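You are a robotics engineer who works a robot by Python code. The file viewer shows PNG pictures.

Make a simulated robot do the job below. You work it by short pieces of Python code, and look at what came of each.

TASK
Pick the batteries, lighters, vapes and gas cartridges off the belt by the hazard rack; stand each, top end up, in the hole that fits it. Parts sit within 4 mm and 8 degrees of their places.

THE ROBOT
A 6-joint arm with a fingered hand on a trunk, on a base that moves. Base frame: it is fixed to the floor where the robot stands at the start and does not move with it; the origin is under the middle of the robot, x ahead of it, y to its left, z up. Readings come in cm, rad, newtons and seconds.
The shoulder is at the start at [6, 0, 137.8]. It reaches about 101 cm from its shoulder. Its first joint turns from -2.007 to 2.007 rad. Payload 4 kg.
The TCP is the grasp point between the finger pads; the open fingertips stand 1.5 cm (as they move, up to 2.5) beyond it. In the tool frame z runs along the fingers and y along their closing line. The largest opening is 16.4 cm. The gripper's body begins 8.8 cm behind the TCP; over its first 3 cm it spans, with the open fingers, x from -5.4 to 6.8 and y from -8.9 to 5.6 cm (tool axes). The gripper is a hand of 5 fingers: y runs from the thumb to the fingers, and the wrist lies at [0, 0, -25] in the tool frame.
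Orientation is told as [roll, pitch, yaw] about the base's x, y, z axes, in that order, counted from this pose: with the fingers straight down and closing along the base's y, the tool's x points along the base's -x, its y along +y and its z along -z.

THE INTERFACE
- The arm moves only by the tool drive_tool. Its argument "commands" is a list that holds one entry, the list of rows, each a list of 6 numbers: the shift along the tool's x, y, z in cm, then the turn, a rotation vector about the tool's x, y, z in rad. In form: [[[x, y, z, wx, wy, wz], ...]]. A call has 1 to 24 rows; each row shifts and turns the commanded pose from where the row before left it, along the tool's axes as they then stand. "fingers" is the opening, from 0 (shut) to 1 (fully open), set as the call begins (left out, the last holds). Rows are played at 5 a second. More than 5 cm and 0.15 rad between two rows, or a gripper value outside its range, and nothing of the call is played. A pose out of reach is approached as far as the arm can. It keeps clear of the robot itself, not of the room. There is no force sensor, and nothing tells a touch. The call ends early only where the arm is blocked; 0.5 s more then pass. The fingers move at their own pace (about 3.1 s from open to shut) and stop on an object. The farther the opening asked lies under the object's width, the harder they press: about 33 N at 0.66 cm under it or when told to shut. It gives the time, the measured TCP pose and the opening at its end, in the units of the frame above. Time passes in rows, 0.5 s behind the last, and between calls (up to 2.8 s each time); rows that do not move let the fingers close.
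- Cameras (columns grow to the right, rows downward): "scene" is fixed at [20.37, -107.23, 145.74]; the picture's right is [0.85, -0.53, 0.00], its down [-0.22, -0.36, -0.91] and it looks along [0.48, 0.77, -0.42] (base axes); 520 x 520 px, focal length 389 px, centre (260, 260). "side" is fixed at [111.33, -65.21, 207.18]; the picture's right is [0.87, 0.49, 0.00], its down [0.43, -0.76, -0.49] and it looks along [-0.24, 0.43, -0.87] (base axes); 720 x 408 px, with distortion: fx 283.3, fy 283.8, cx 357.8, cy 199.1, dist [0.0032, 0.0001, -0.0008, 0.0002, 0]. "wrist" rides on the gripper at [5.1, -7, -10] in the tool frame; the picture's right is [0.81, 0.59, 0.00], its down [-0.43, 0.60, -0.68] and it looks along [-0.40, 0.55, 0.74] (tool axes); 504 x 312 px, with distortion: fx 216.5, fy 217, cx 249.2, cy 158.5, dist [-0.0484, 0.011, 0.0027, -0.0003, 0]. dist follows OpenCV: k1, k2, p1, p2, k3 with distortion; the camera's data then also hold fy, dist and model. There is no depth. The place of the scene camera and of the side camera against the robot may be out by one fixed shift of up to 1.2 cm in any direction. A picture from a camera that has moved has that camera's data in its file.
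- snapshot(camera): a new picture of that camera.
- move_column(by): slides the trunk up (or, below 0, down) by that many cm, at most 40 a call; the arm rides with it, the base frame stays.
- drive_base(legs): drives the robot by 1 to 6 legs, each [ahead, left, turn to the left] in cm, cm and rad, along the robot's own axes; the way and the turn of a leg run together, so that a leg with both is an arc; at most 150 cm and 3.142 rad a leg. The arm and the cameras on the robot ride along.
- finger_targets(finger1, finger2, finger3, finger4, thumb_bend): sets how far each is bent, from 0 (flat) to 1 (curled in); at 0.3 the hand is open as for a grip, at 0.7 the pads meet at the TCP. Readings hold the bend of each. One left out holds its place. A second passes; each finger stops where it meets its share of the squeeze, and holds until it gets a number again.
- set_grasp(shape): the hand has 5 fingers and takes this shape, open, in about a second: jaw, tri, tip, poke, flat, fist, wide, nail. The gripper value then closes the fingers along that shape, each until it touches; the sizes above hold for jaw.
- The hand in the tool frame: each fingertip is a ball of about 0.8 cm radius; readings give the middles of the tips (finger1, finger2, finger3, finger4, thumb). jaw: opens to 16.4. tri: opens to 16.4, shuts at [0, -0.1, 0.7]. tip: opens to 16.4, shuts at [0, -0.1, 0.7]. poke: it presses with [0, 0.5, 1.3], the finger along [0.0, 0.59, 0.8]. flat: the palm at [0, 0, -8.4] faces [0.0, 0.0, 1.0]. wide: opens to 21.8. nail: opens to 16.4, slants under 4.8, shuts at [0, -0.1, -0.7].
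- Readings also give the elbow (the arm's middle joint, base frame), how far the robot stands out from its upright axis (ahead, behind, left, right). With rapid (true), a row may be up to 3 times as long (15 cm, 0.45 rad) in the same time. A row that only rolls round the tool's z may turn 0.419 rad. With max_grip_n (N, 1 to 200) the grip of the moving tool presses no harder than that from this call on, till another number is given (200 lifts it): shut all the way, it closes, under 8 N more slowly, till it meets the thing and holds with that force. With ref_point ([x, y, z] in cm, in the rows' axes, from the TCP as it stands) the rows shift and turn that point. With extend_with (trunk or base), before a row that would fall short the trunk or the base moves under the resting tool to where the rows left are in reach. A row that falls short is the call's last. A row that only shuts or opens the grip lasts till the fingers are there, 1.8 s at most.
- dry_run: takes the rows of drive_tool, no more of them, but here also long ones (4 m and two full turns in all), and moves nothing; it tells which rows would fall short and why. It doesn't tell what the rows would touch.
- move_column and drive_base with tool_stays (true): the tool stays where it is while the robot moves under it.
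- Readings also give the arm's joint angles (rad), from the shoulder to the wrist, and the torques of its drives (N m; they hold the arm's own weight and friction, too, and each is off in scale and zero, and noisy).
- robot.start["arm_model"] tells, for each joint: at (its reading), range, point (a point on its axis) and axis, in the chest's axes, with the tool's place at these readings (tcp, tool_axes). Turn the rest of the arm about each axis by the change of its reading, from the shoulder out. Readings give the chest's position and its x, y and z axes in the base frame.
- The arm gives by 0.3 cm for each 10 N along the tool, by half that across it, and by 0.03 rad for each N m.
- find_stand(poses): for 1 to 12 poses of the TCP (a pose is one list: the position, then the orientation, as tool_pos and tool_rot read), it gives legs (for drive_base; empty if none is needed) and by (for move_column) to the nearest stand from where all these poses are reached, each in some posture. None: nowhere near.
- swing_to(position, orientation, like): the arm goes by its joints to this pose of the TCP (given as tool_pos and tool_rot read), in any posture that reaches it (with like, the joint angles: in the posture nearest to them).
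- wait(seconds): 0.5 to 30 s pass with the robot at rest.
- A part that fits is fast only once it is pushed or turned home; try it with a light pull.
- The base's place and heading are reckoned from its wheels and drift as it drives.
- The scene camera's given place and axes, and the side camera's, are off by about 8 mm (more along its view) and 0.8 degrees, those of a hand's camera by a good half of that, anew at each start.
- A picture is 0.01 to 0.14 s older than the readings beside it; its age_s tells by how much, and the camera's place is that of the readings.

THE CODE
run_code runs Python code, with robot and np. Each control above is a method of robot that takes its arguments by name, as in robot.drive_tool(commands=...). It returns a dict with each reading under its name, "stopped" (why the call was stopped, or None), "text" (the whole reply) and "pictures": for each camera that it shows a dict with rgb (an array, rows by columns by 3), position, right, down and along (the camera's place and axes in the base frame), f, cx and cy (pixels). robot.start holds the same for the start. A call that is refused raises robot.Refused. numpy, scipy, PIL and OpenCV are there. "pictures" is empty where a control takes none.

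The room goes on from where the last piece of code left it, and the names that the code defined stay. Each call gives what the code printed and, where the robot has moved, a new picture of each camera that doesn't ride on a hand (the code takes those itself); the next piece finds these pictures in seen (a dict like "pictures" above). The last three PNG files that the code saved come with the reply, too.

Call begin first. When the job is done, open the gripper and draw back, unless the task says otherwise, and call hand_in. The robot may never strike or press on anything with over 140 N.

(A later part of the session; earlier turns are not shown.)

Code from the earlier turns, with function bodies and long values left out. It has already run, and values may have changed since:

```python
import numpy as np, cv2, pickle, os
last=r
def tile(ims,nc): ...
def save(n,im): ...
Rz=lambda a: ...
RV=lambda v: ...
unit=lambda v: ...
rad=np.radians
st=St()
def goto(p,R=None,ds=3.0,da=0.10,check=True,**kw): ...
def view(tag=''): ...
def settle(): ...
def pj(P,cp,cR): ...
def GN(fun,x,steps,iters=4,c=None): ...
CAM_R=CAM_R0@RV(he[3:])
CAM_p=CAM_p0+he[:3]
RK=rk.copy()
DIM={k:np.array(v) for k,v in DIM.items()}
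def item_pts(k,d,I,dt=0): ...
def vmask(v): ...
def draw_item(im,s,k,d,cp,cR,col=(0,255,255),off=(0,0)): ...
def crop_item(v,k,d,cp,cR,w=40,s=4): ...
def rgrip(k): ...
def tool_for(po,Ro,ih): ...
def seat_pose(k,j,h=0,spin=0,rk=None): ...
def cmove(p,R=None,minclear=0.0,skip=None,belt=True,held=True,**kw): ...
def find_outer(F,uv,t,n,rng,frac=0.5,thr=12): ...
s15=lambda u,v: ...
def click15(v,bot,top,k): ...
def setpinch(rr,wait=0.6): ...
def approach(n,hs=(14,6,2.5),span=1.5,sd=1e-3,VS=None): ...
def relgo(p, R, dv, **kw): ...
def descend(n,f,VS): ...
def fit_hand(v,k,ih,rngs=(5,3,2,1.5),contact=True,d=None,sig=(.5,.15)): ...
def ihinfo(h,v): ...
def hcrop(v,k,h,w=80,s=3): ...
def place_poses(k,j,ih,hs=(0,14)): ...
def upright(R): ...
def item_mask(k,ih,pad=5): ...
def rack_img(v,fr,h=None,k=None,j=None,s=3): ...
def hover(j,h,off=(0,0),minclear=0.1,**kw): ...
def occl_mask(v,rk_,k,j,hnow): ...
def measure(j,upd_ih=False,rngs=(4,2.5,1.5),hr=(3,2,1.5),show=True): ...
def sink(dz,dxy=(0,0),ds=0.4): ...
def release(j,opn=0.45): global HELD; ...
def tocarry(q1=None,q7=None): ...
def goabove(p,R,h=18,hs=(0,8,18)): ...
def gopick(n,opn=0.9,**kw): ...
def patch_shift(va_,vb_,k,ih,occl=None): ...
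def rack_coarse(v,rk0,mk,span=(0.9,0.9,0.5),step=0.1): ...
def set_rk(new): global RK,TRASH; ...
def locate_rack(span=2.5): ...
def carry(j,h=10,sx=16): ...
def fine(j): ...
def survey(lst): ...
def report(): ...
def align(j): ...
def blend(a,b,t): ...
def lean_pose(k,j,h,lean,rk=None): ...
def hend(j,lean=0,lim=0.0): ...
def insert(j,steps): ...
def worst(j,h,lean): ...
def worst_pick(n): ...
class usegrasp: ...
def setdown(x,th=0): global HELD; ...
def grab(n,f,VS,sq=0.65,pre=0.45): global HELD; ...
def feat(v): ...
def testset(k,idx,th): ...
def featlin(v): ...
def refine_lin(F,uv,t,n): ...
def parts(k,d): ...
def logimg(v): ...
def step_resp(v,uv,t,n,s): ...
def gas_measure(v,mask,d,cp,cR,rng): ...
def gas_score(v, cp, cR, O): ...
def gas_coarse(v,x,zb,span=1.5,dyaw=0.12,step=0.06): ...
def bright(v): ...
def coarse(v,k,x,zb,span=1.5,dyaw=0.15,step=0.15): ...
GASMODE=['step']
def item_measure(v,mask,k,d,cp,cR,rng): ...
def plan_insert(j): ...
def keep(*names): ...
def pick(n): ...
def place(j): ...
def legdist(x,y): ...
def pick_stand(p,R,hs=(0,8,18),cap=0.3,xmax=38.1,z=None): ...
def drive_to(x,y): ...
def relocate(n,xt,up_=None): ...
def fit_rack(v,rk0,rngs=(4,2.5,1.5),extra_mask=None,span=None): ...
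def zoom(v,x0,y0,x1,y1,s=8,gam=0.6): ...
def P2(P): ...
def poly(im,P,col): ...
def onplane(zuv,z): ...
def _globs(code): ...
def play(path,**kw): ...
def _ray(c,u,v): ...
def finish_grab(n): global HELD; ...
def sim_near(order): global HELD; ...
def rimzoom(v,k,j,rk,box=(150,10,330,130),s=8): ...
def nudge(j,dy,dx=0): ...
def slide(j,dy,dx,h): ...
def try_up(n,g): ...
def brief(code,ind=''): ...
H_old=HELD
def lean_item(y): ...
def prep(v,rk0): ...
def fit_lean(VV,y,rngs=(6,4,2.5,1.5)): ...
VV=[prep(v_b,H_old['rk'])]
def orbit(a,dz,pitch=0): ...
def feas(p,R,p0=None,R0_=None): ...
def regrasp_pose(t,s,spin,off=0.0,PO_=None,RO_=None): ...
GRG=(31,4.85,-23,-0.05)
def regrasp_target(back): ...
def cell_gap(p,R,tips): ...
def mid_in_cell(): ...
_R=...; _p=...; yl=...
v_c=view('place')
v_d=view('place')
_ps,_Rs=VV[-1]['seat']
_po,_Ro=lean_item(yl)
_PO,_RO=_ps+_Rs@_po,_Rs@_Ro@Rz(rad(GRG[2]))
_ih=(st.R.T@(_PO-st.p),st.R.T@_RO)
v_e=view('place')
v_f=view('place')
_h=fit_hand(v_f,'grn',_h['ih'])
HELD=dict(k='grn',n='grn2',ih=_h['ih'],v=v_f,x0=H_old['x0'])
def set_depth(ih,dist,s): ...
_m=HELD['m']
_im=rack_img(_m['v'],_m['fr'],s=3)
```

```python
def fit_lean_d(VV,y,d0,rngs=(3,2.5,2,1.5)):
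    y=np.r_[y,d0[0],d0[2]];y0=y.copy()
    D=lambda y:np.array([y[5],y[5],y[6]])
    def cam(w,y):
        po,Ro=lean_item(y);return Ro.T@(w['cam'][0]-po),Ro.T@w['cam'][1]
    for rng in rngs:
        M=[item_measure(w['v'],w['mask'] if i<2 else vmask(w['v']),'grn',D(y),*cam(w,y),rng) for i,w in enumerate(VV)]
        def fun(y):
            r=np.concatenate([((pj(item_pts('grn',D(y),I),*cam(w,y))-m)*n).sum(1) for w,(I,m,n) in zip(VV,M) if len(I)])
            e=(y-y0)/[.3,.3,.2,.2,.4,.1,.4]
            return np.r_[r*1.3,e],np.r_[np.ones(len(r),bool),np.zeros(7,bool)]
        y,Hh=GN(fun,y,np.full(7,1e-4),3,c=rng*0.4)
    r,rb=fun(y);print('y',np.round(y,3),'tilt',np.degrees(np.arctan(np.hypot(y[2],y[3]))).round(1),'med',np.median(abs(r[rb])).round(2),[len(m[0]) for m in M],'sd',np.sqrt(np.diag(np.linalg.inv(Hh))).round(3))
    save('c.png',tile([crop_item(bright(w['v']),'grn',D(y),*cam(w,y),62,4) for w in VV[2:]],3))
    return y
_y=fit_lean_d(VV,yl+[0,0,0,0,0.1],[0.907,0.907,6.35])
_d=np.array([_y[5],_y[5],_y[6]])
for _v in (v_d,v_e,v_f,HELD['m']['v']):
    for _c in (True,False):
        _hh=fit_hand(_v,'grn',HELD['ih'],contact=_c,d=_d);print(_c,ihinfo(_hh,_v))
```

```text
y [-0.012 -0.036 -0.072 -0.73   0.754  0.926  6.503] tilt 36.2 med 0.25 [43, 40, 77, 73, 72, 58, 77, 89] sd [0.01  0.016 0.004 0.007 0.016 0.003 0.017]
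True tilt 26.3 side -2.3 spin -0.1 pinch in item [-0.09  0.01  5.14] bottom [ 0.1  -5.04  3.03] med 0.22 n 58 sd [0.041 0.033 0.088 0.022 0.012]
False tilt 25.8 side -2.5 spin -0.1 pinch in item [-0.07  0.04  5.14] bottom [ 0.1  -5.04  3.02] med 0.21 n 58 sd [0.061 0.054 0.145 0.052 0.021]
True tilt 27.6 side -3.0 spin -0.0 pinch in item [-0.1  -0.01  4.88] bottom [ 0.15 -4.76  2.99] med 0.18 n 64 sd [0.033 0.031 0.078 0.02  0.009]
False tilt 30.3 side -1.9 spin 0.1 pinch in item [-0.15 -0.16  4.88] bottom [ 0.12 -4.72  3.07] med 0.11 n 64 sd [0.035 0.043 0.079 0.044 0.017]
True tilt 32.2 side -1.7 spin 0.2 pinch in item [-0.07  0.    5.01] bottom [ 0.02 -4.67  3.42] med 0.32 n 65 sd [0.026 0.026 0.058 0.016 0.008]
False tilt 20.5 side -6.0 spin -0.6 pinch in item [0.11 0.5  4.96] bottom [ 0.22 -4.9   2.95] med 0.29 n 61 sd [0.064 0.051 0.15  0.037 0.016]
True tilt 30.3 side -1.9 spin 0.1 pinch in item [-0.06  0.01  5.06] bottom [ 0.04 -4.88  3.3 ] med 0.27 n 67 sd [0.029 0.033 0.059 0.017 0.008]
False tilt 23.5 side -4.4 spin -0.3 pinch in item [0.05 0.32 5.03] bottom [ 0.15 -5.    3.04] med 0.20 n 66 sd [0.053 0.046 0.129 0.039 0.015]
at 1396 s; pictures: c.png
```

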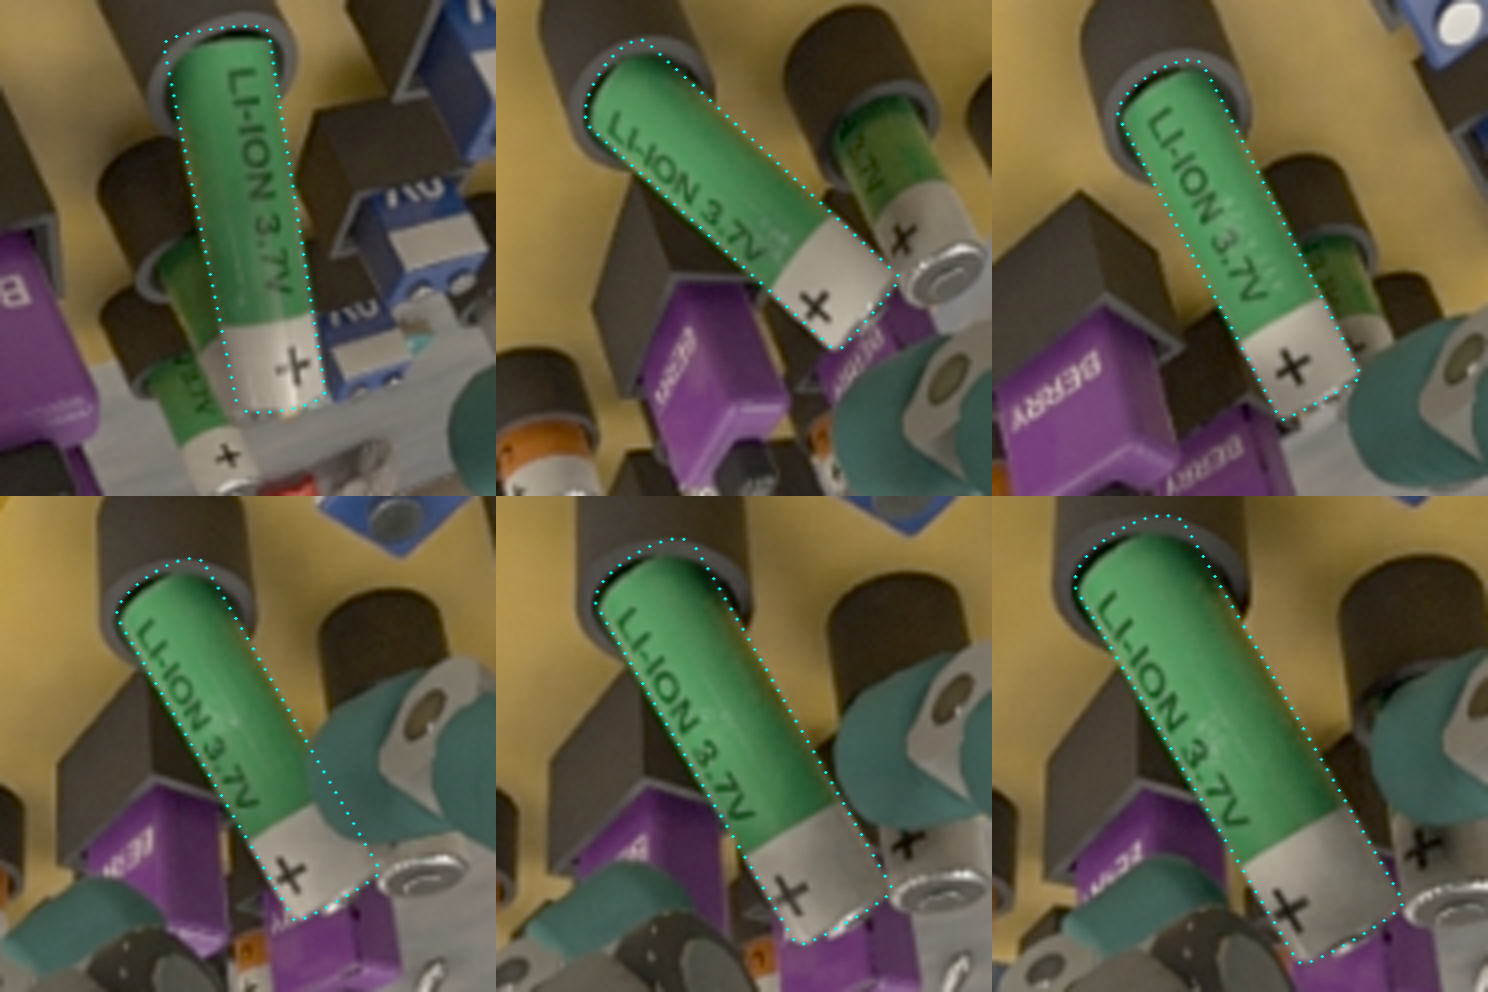

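```python
def creep(j,hs):
    k=HELD['k'];m0=HELD['m'];ims=[];t0=last['joint torques'][5];ok=True
    for h in hs:
        p,R=tool_for(*lean_pose(k,j,h,0,rk=HELD['rk']),HELD['ih'])
        cmove(p,R,minclear=-0.15,held=False,ds=0.15,da=0.025);settle()
        m=measure(j,show=False)
        ps=patch_shift(m0['v'],m['v'],k,HELD['ih'],occl_mask(m['v'],HELD['rk'],k,j,h))
        tq=last['joint torques'];print('  h',h,'patch',ps,'tq',tq[1],tq[5],'ref',t0,st.tips[[0,3]].ravel())
        ims.append(zoom(m['v'],160,20,260,120,4,0.5))
        if max(abs(ps[1]),abs(ps[2]))>=2 or tq[5]<t0-0.4: ok=False;break
    save('i.png',tile(ims,3));return ok
HELD['ih']=set_depth(HELD['ih'],np.linalg.norm(HELD['ih'][0]-CAM_p)-0.08,4.85)
fine(0)
ok=creep(0,[2.6,2.4,2.2,2.0,1.8,1.55]);print(ok)
```

```text
e0 [ 0.02 -0.05  3.06] slip [-0.44  0.1   0.13] lean [ 4.7 -1.3] spin 0.2 | rack n 155 inl 0.9 sc 4.9 y [-0.   -0.05  0.11] | tilt 24.5 side -4.1 spin -0.3 pinch in item [-0.07 -0.    4.83] bottom [ 0.22 -4.9   2.74] med 0.19 n 65
  e0 [-0.15  0.12  2.6 ] slip [-0.38  0.08  0.14] lean [ 4.  -1.1] spin 0.2 | rack n 158 inl 0.9 sc 4.9 y [ 0.13 -0.07 -0.12] | tilt 25.2 side -3.8 spin -0.2 pinch in item [-0.08 -0.    4.82] bottom [ 0.2  -4.86  2.79] med 0.19 n 65
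  h 2.6 patch (0.98, 0, 0) tq -23.77 1.24 ref 1.25 [ 1.23 -0.52  0.69 -1.62 -0.51  0.81]
  e0 [ 0.   -0.07  2.48] slip [-0.6   0.16  0.13] lean [ 6.6 -2. ] spin -0.3 | rack n 154 inl 0.92 sc 4.9 y [-0.02  0.17  0.  ] | tilt 22.6 side -4.7 spin -0.4 pinch in item [-0.08 -0.    4.85] bottom [ 0.28 -4.97  2.6 ] med 0.28 n 49
  h 2.4 patch (0.97, 0, 0) tq -23.57 1.29 ref 1.25 [ 1.23 -0.52  0.69 -1.62 -0.51  0.81]
  e0 [0.05 0.01 2.2 ] slip [-0.55  0.15  0.13] lean [ 6.  -1.8] spin -0.3 | rack n 158 inl 0.93 sc 4.9 y [-0.02  0.01  0.01] | tilt 23.2 side -4.5 spin -0.4 pinch in item [-0.08 -0.01  4.85] bottom [ 0.27 -4.95  2.65] med 0.16 n 47
  h 2.2 patch (0.98, 0, 0) tq -23.35 1.25 ref 1.25 [ 1.23 -0.52  0.69 -1.62 -0.51  0.81]
  e0 [-0.08 -0.12  1.92] slip [-0.5   0.25  0.12] lean [ 5.7 -2.7] spin 0.1 | rack n 163 inl 0.93 sc 4.9 y [ 0.08 -0.08  0.11] | tilt 23.8 side -5.9 spin -0.4 pinch in item [-0.07 -0.    4.86] bottom [ 0.38 -4.94  2.7 ] med 0.12 n 44
  h 2.0 patch (0.95, 1, -1) tq -23.53 1.32 ref 1.25 [ 1.23 -0.52  0.69 -1.62 -0.51  0.81]
  e0 [-0.02  0.06  1.83] slip [-0.46  0.18  0.12] lean [ 5.  -2.3] spin 0.2 | rack n 162 inl 0.95 sc 4.9 y [-0.07  0.04 -0.08] | tilt 24.2 side -5.1 spin -0.3 pinch in item [-0.06 -0.    4.85] bottom [ 0.3  -4.91  2.72] med 0.11 n 40
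  h 1.8 patch (0.94, 0, 0) tq -23.55 1.3 ref 1.25 [ 1.23 -0.52  0.69 -1.62 -0.51  0.81]
  e0 [ 0.05 -0.12  1.54] slip [-0.61  0.27  0.13] lean [ 6.8 -3.2] spin -0.4 | rack n 160 inl 0.92 sc 4.9 y [ 0.03 -0.07 -0.  ] | tilt 22.5 side -6.0 spin -0.5 pinch in item [-0.07 -0.01  4.86] bottom [ 0.39 -4.98  2.59] med 0.22 n 41
  h 1.55 patch (0.93, 0, -1) tq -23.91 1.32 ref 1.25 [ 1.23 -0.52  0.69 -1.62 -0.51  0.81]
True
at 1405 s; pictures: scene, side, w.png, i.png
```

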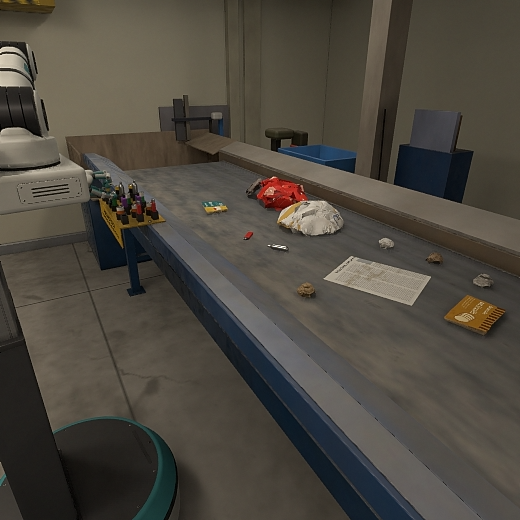

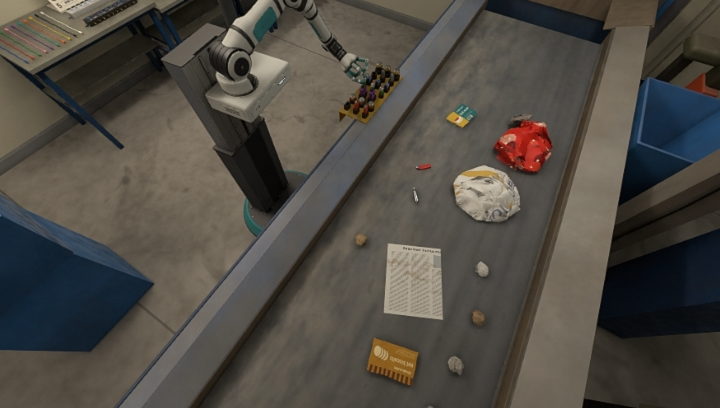

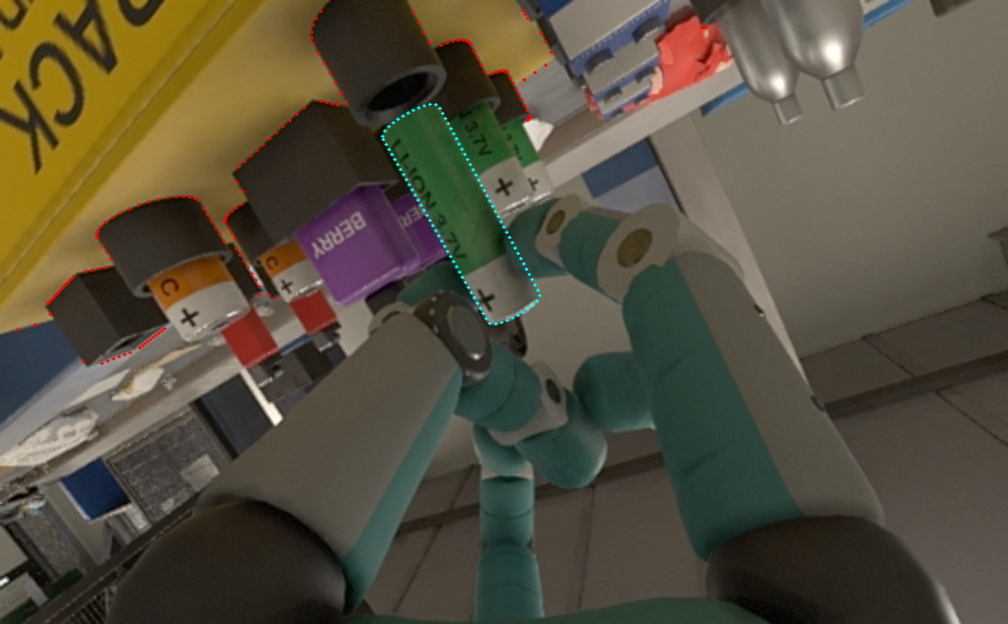

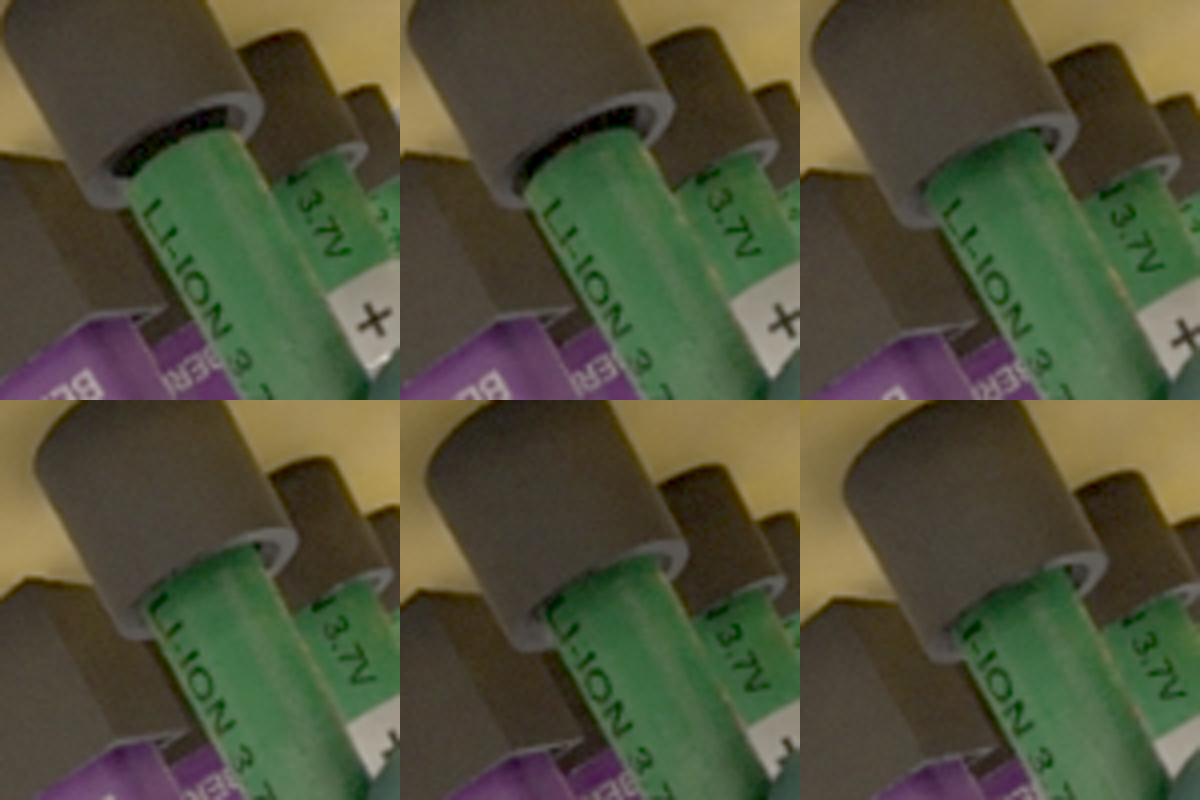

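```python
ok=creep(0,[1.2,0.8,0.45]);print(ok)
if ok: release(0,opn=0.25)
```

```text
e0 [-0.02  0.12  1.2 ] slip [-0.54  0.21  0.12] lean [ 5.7 -3. ] spin -0.3 | rack n 159 inl 0.91 sc 4.9 y [-0.08 -0.01 -0.05] | tilt 23.4 side -5.5 spin -0.4 pinch in item [-0.06 -0.01  4.86] bottom [ 0.33 -4.95  2.66] med 0.25 n 34
  h 1.2 patch (0.96, 0, 0) tq -23.55 1.27 ref 1.32 [ 1.23 -0.52  0.69 -1.62 -0.51  0.81]
  e0 [ 0.03 -0.03  0.77] slip [-0.4   0.17  0.12] lean [ 4.3 -2. ] spin -0.3 | rack n 155 inl 0.93 sc 4.9 y [-0.06 -0.02  0.11] | tilt 24.9 side -5.0 spin -0.3 pinch in item [-0.06 -0.01  4.85] bottom [ 0.29 -4.89  2.78] med 0.22 n 31
  h 0.8 patch (0.94, 0, -1) tq -23.78 1.3 ref 1.32 [ 1.23 -0.52  0.69 -1.62 -0.51  0.81]
  e0 [0.   0.07 0.49] slip [-0.4   0.17  0.11] lean [ 4.1 -2.4] spin 0.2 | rack n 145 inl 0.96 sc 4.8 y [ 0.08  0.11 -0.22] | tilt 25.0 side -5.1 spin -0.3 pinch in item [-0.06 -0.    4.85] bottom [ 0.3  -4.89  2.79] med 0.22 n 27
  h 0.45 patch (0.94, 0, 0) tq -23.89 1.28 ref 1.32 [ 1.23 -0.52  0.69 -1.62 -0.51  0.81]
True
open 1411.3 fingers [0.64, 0.75, 0.76, 0.64, 1.0] [[1.86, -0.67, 0.63], [1.58, 2.19, -3.14], [-1.54, 2.08, -3.24], [-1.9, -0.67, 0.69], [0.02, 2.78, -3.98]]
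at 1414 s; pictures: scene, side, i.png, r.png
```

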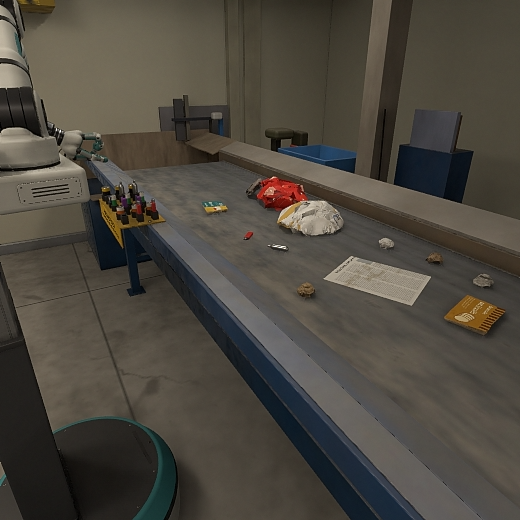

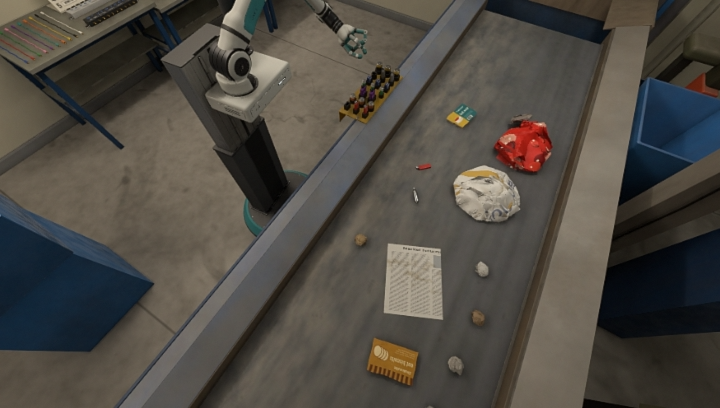

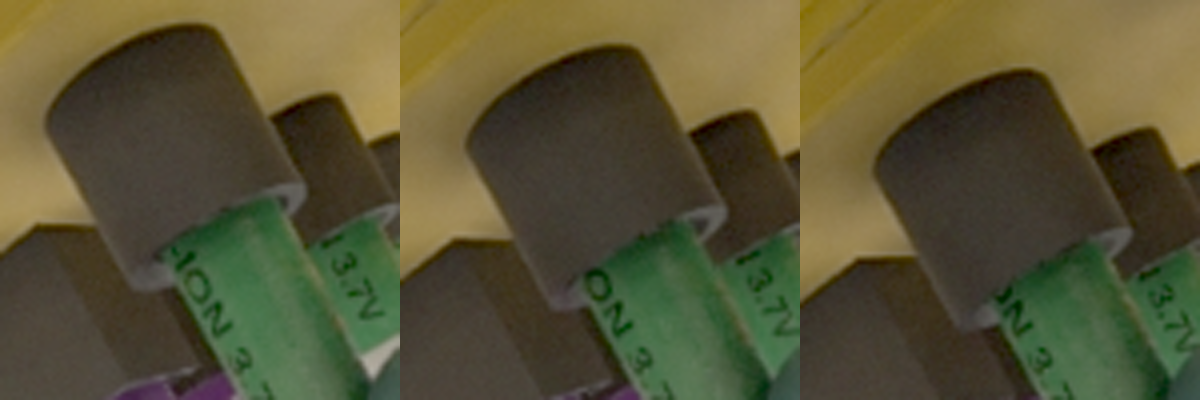

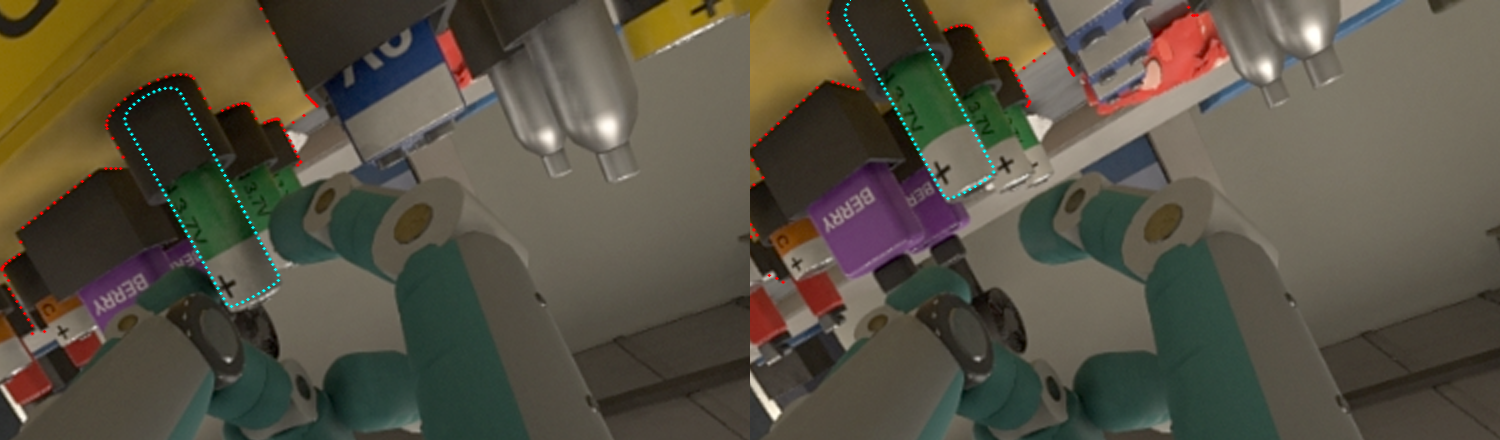

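```python
print(worst_pick('lig2'),worst_pick('gas3'))
pick('lig2')
```

```text
{'belt': [(0, 3, 0.32), (3, 3, 0.32)]} {'belt': [(0, 3, 0.54), (3, 3, 0.54)]}
lig2 {'rail': 12.53, 'plate': 23.29, 'belt': 0.33, 'trash': 7.66, 'item': 5.18}
 stand [ 22.    24.   137.84   0.  ] 0.3 [0.126 1.501 0.    0.985 0.798 0.45  1.658]
 h 14 x [101.775  24.792] -142.6 zb 82.98 d [1.15 0.56 6.61] med 0.1 [23] dv [ 0.    -0.     0.006]
 h 6 x [101.765  24.834] -141.9 zb 83.02 d [1.15 0.56 6.61] med 0.22 [24, 31] dv [ 0.022 -0.026 -0.025]
 h 2.5 x [101.727  24.837] -142.1 zb 83.12 d [1.15 0.56 6.61] med 0.18 [26, 33, 39] dv [ 0.078 -0.042 -0.063]
  {'belt': [(0, 3, 0.32), (3, 3, 0.32)]}
  err [ 0.04  0.06 -0.72] x -0.03 zb 83.05
  err [ 0.03  0.04 -0.04] x -0.02 zb 83.07
  shut 0.63 [0.64, 0.75, 0.76, 0.65, 1.0] [ 1.84 -0.51  0.82] [-1.72 -0.49  0.81]
  tilt 25.1 side 0.2 spin -0.3 pinch in item [0.01 0.37 5.64] bottom [ 0.03 -5.45  3.55] med 0.14 n 45
  tilt 26.0 side 0.7 spin -0.6 pinch in item [0.   0.39 5.55] bottom [ 0.02 -5.34  3.54] med 0.09 n 70 [ 1.84 -0.51  0.82] [-1.66 -0.54  0.69]
at 1440 s; pictures: scene, side, c.png, w.png, g.png
```

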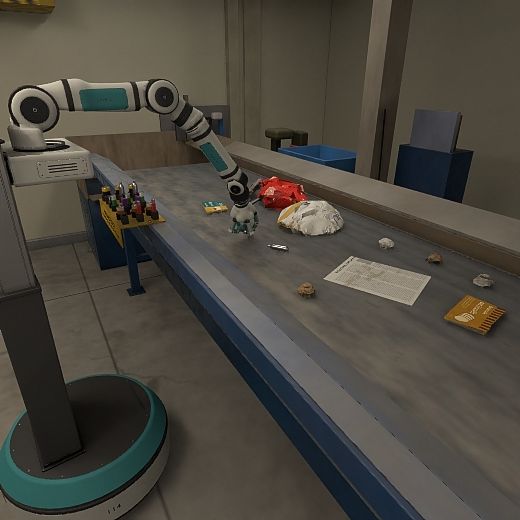

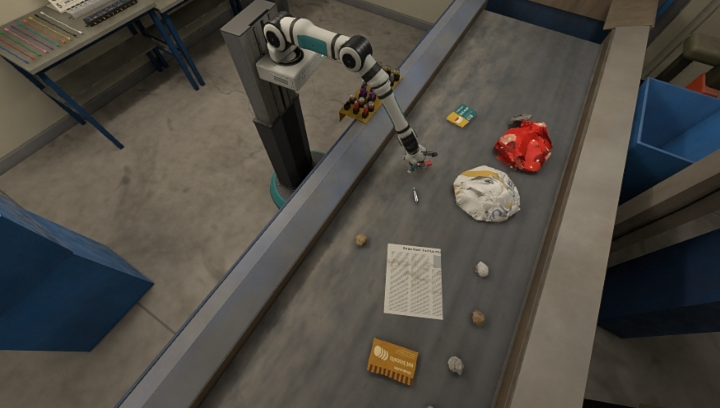

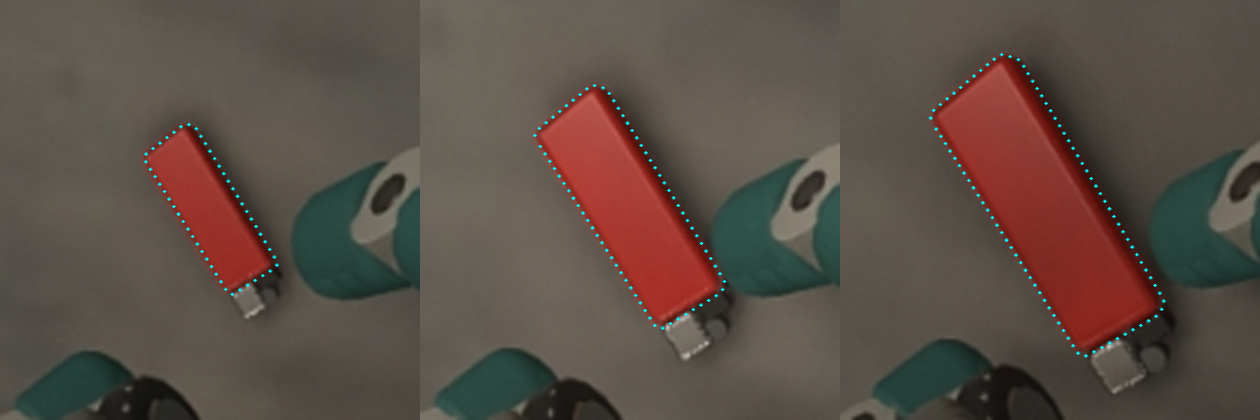

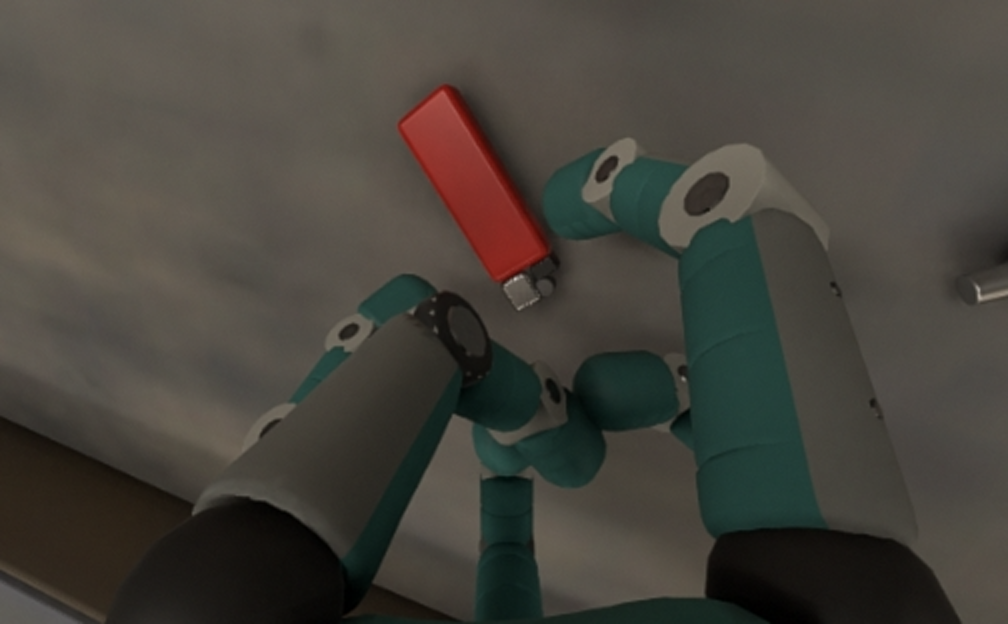

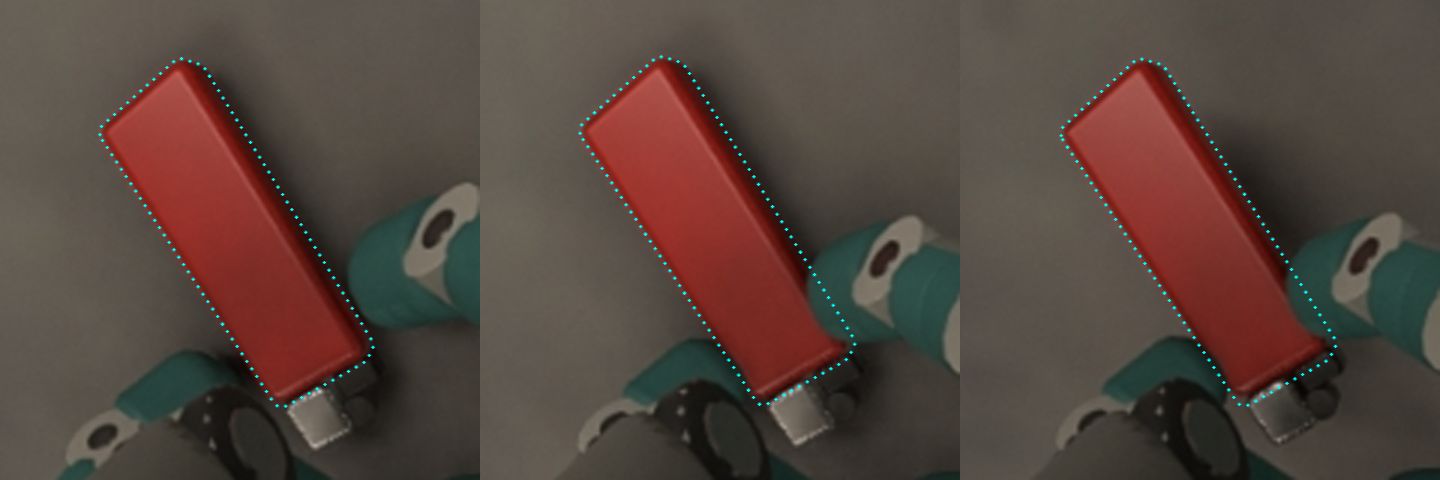

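```python
carry(0);GASMODE[0]='edge'
align(0)
_m=HELD['m'];print(_m['e0'],_m['mv'],HELD['rk'],RK,plan_insert(0))
save('w.png',rack_img(_m['v'],_m['fr'],_m['h'],'lig',0,s=3))
```

```text
rack at [ 0.061 -0.232  0.216  0.    -0.001 -0.003] n 229 inl 0.94 sc 5.0
 carry {'rail': 15.75, 'plate': 13.12, 'belt': 93.0, 'sleeve': 10.19, 'placed': 7.14, 'trash': 54.98, 'item': 57.6} [-1.457  0.874  0.     1.604 -1.274  1.223  2.443]
  tilt 26.8 side 1.7 spin -1.0 pinch in item [-0.03  0.36  5.61] bottom [-0.04 -5.37  3.61] med 0.16 n 71 sd [0.03  0.023 0.074 0.024 0.01 ] (0.72, -1, 0)
  e0 [0.05 0.05 5.95] slip [ 0.   -0.01 -0.01] lean [0.1 0.2] spin 0.2 | rack n 14 inl 1.0 sc 4.6 y [-0.18  0.15 -0.32] | tilt 26.8 side 1.8 spin -1.2 pinch in item [-0.04  0.36  5.62] bottom [-0.05 -5.37  3.61] med 0.10 n 73
Traceback (most recent call last):
  File "code153", line 2, in <module>
    align(0)
    ~~~~~^^^
RuntimeError: rack fit poor
at 1459 s; pictures: scene, side, a.png, w.png
```

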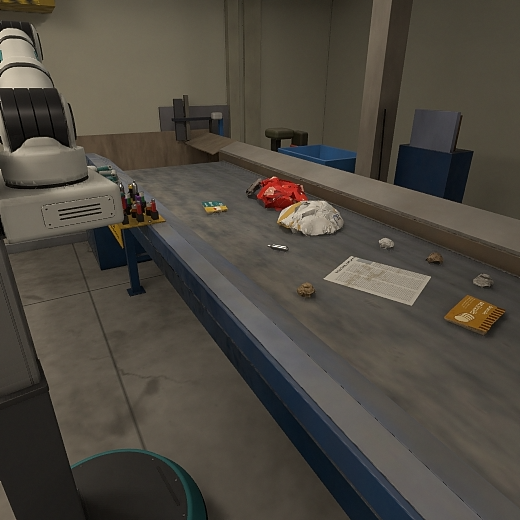

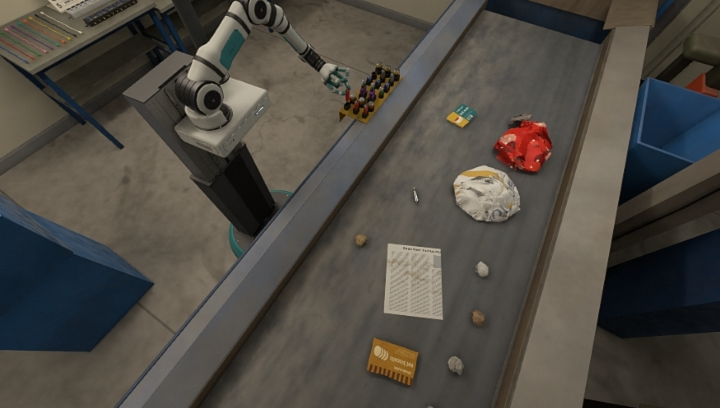

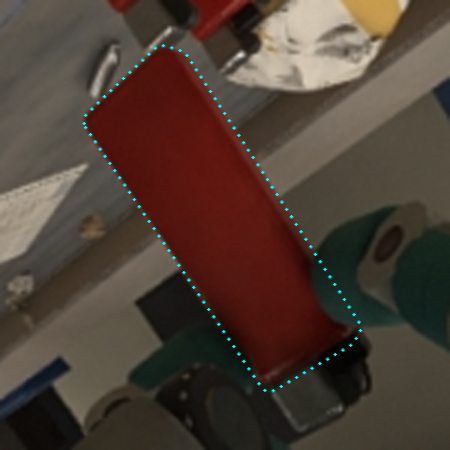

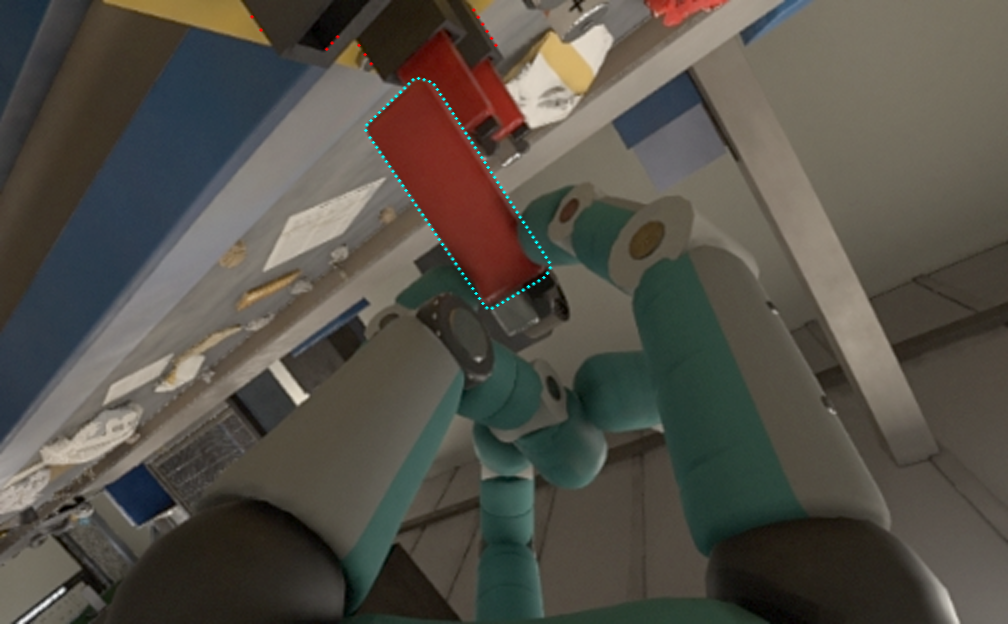

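```python
_p,_R=st.p.copy(),st.R.copy();_ps,_Rs=seat_pose('lig',0,0,rk=HELD['rk'])
_Q=RV(_Rs[:,0]*rad(20));_c=_ps+[0,0,6]
cmove(_c+_Q@(_p-_c)+[-1.5,0,0.5],_Q@_R,minclear=0.5,ds=1.0);settle()
_v=view('place');_fr=fit_rack(_v,HELD['rk'],extra_mask=item_mask('lig',HELD['ih'],6));print(_fr['n'],_fr['inl'],_fr['y'],_fr['sd'])
save('a.png',rack_img(_v,_fr,s=2))
if _fr['n']>50 and _fr['inl']>0.85: HELD['rk']=_fr['rk']
hover(0,5.5,ds=1.0);hover(0,4.05,ds=0.6)
_m=measure(0,show=False);print(_m['good'])
_im,_onpl=rimzoom(_m['v'],'lig',0,_m['fr']['rk'],box=(110,0,290,120));save('z.png',_im)
```

```text
75 0.96 [ 0.1   -0.066 -0.029 -0.001  0.001 -0.   ] [0.077 0.05  0.066 0.003 0.003 0.003]
  e0 [ 0.01 -0.15  4.01] slip [ 0.01 -0.02 -0.02] lean [0.3 0.1] spin -0.4 | rack n 37 inl 1.0 sc 4.8 y [ 0.    0.09 -0.08] | tilt 26.7 side 1.8 spin -0.7 pinch in item [-0.03  0.38  5.63] bottom [-0.05 -5.38  3.62] med 0.14 n 71
True
at 1464 s; pictures: scene, side, a.png, z.png
```

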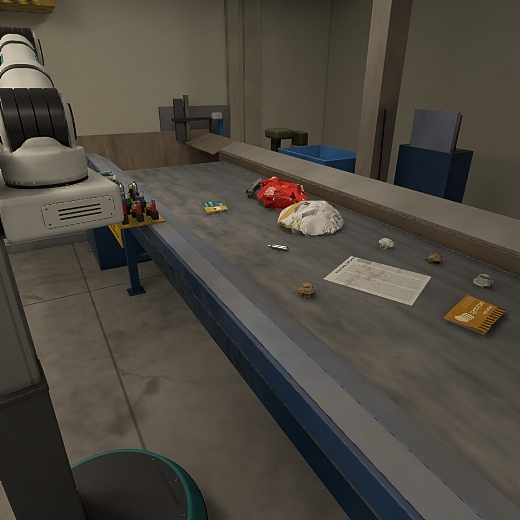

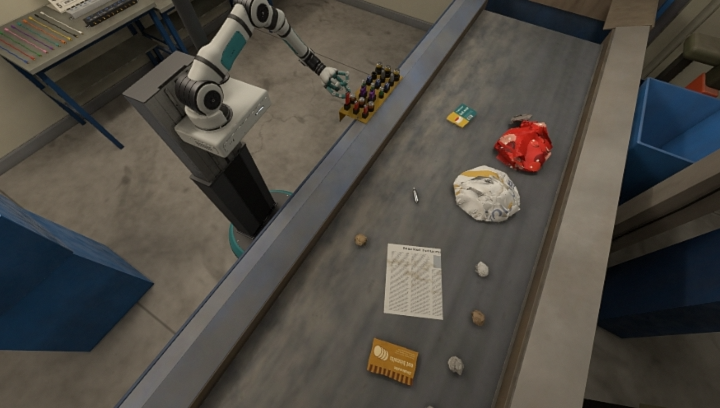

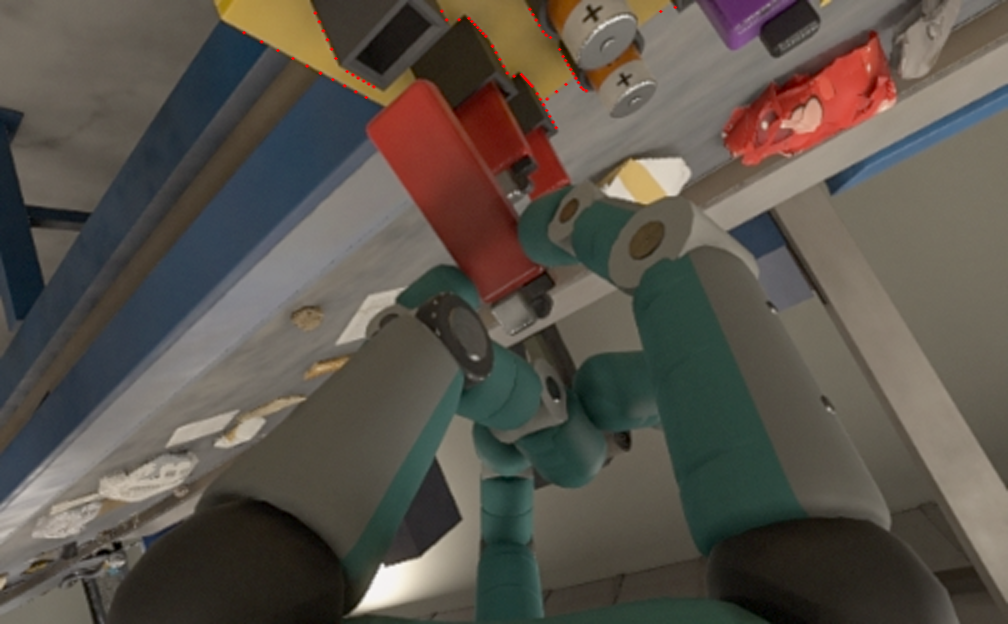

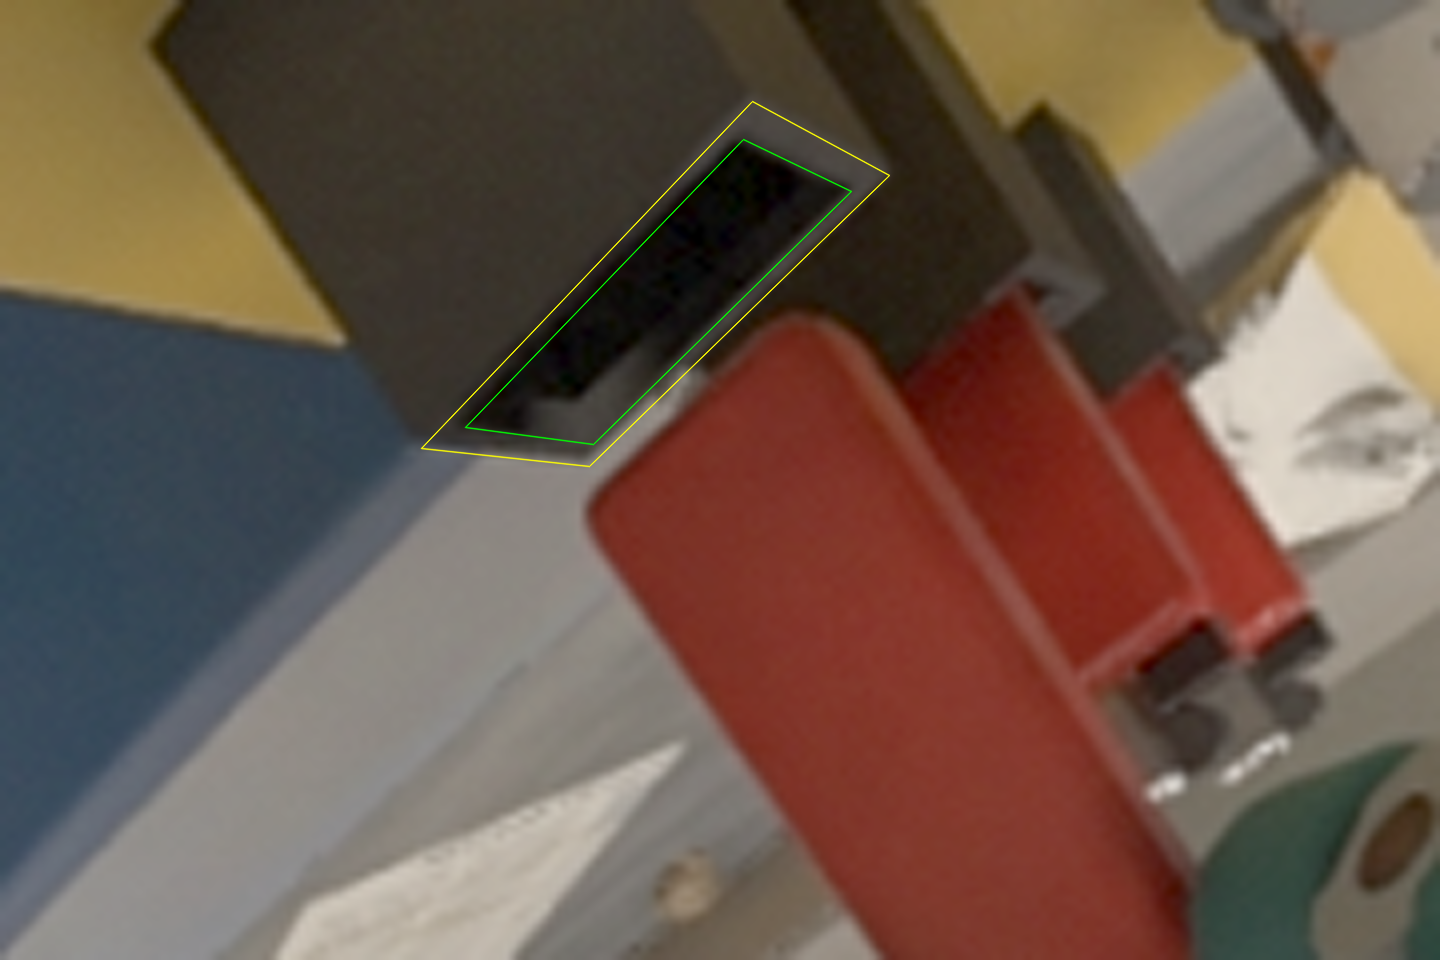

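```python
print(HELD['ih'][0])
HELD['ih']=set_depth(HELD['ih'],np.linalg.norm(HELD['ih'][0]-CAM_p)+0.28,5.6);print(HELD['ih'][0])
fine(0)
ok=creep(0,[3.4,3.2,3.0,2.8,2.55]);print(ok)
```

```text
[-0.038 -5.367  3.606]
[-0.13  -5.339  3.869]
  e0 [ 0.05 -0.02  3.95] slip [-0.35  0.11  0.04] lean [ 2.6 -0.9] spin -0.2 | rack n 45 inl 0.98 sc 4.8 y [0.04 0.   0.07] | tilt 26.1 side 1.8 spin -0.8 pinch in item [-0.06  0.33  5.68] bottom [-0.02 -5.48  3.55] med 0.12 n 69
  e0 [-0.07  0.12  3.46] slip [-0.2   0.05  0.08] lean [ 2.  -0.6] spin 0.5 | rack n 50 inl 1.0 sc 4.9 y [-0.19  0.08  0.12] | tilt 27.3 side 2.3 spin -1.6 pinch in item [-0.05  0.36  5.63] bottom [-0.08 -5.37  3.65] med 0.09 n 59
  h 3.4 patch (0.99, 0, 0) tq -23.33 1.12 ref 1.23 [ 1.84 -0.51  0.82 -1.66 -0.54  0.69]
  e0 [ 0.06 -0.12  3.14] slip [-0.24  0.07  0.08] lean [ 2.5 -0.3] spin 0.4 | rack n 56 inl 0.96 sc 4.9 y [ 0.03 -0.12 -0.13] | tilt 26.9 side 2.2 spin -1.4 pinch in item [-0.05  0.36  5.63] bottom [-0.06 -5.39  3.62] med 0.06 n 51
  h 3.2 patch (0.99, 0, 0) tq -23.37 1.24 ref 1.23 [ 1.84 -0.51  0.82 -1.66 -0.54  0.69]
  e0 [-0.03 -0.04  3.02] slip [-0.23  0.07  0.08] lean [ 2.4 -0.3] spin 0.4 | rack n 50 inl 1.0 sc 4.8 y [0.16 0.08 0.19] | tilt 27.0 side 2.2 spin -1.4 pinch in item [-0.05  0.36  5.64] bottom [-0.06 -5.39  3.63] med 0.05 n 48
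  h 3.0 patch (0.99, 0, 0) tq -22.95 1.14 ref 1.23 [ 1.84 -0.51  0.82 -1.66 -0.54  0.69]
  e0 [ 0.09 -0.01  2.75] slip [-0.26  0.06  0.08] lean [ 2.5 -0.3] spin 0.4 | rack n 50 inl 0.98 sc 4.9 y [-0.14 -0.01 -0.17] | tilt 26.8 side 2.3 spin -1.4 pinch in item [-0.06  0.35  5.64] bottom [-0.07 -5.4   3.6 ] med 0.07 n 43
  h 2.8 patch (0.99, 0, 0) tq -23.55 1.21 ref 1.23 [ 1.84 -0.51  0.82 -1.66 -0.54  0.69]
  e0 [-0.01  0.06  2.54] slip [-0.2   0.05  0.07] lean [ 1.9 -0.4] spin 0.4 | rack n 53 inl 0.96 sc 4.9 y [ 0.02 -0.08  0.1 ] | tilt 27.3 side 2.3 spin -1.4 pinch in item [-0.05  0.36  5.64] bottom [-0.08 -5.37  3.66] med 0.07 n 43
  h 2.55 patch (0.99, 0, 0) tq -23.72 1.22 ref 1.23 [ 1.84 -0.51  0.82 -1.66 -0.54  0.69]
True
at 1471 s; pictures: scene, side, w.png, i.png
```

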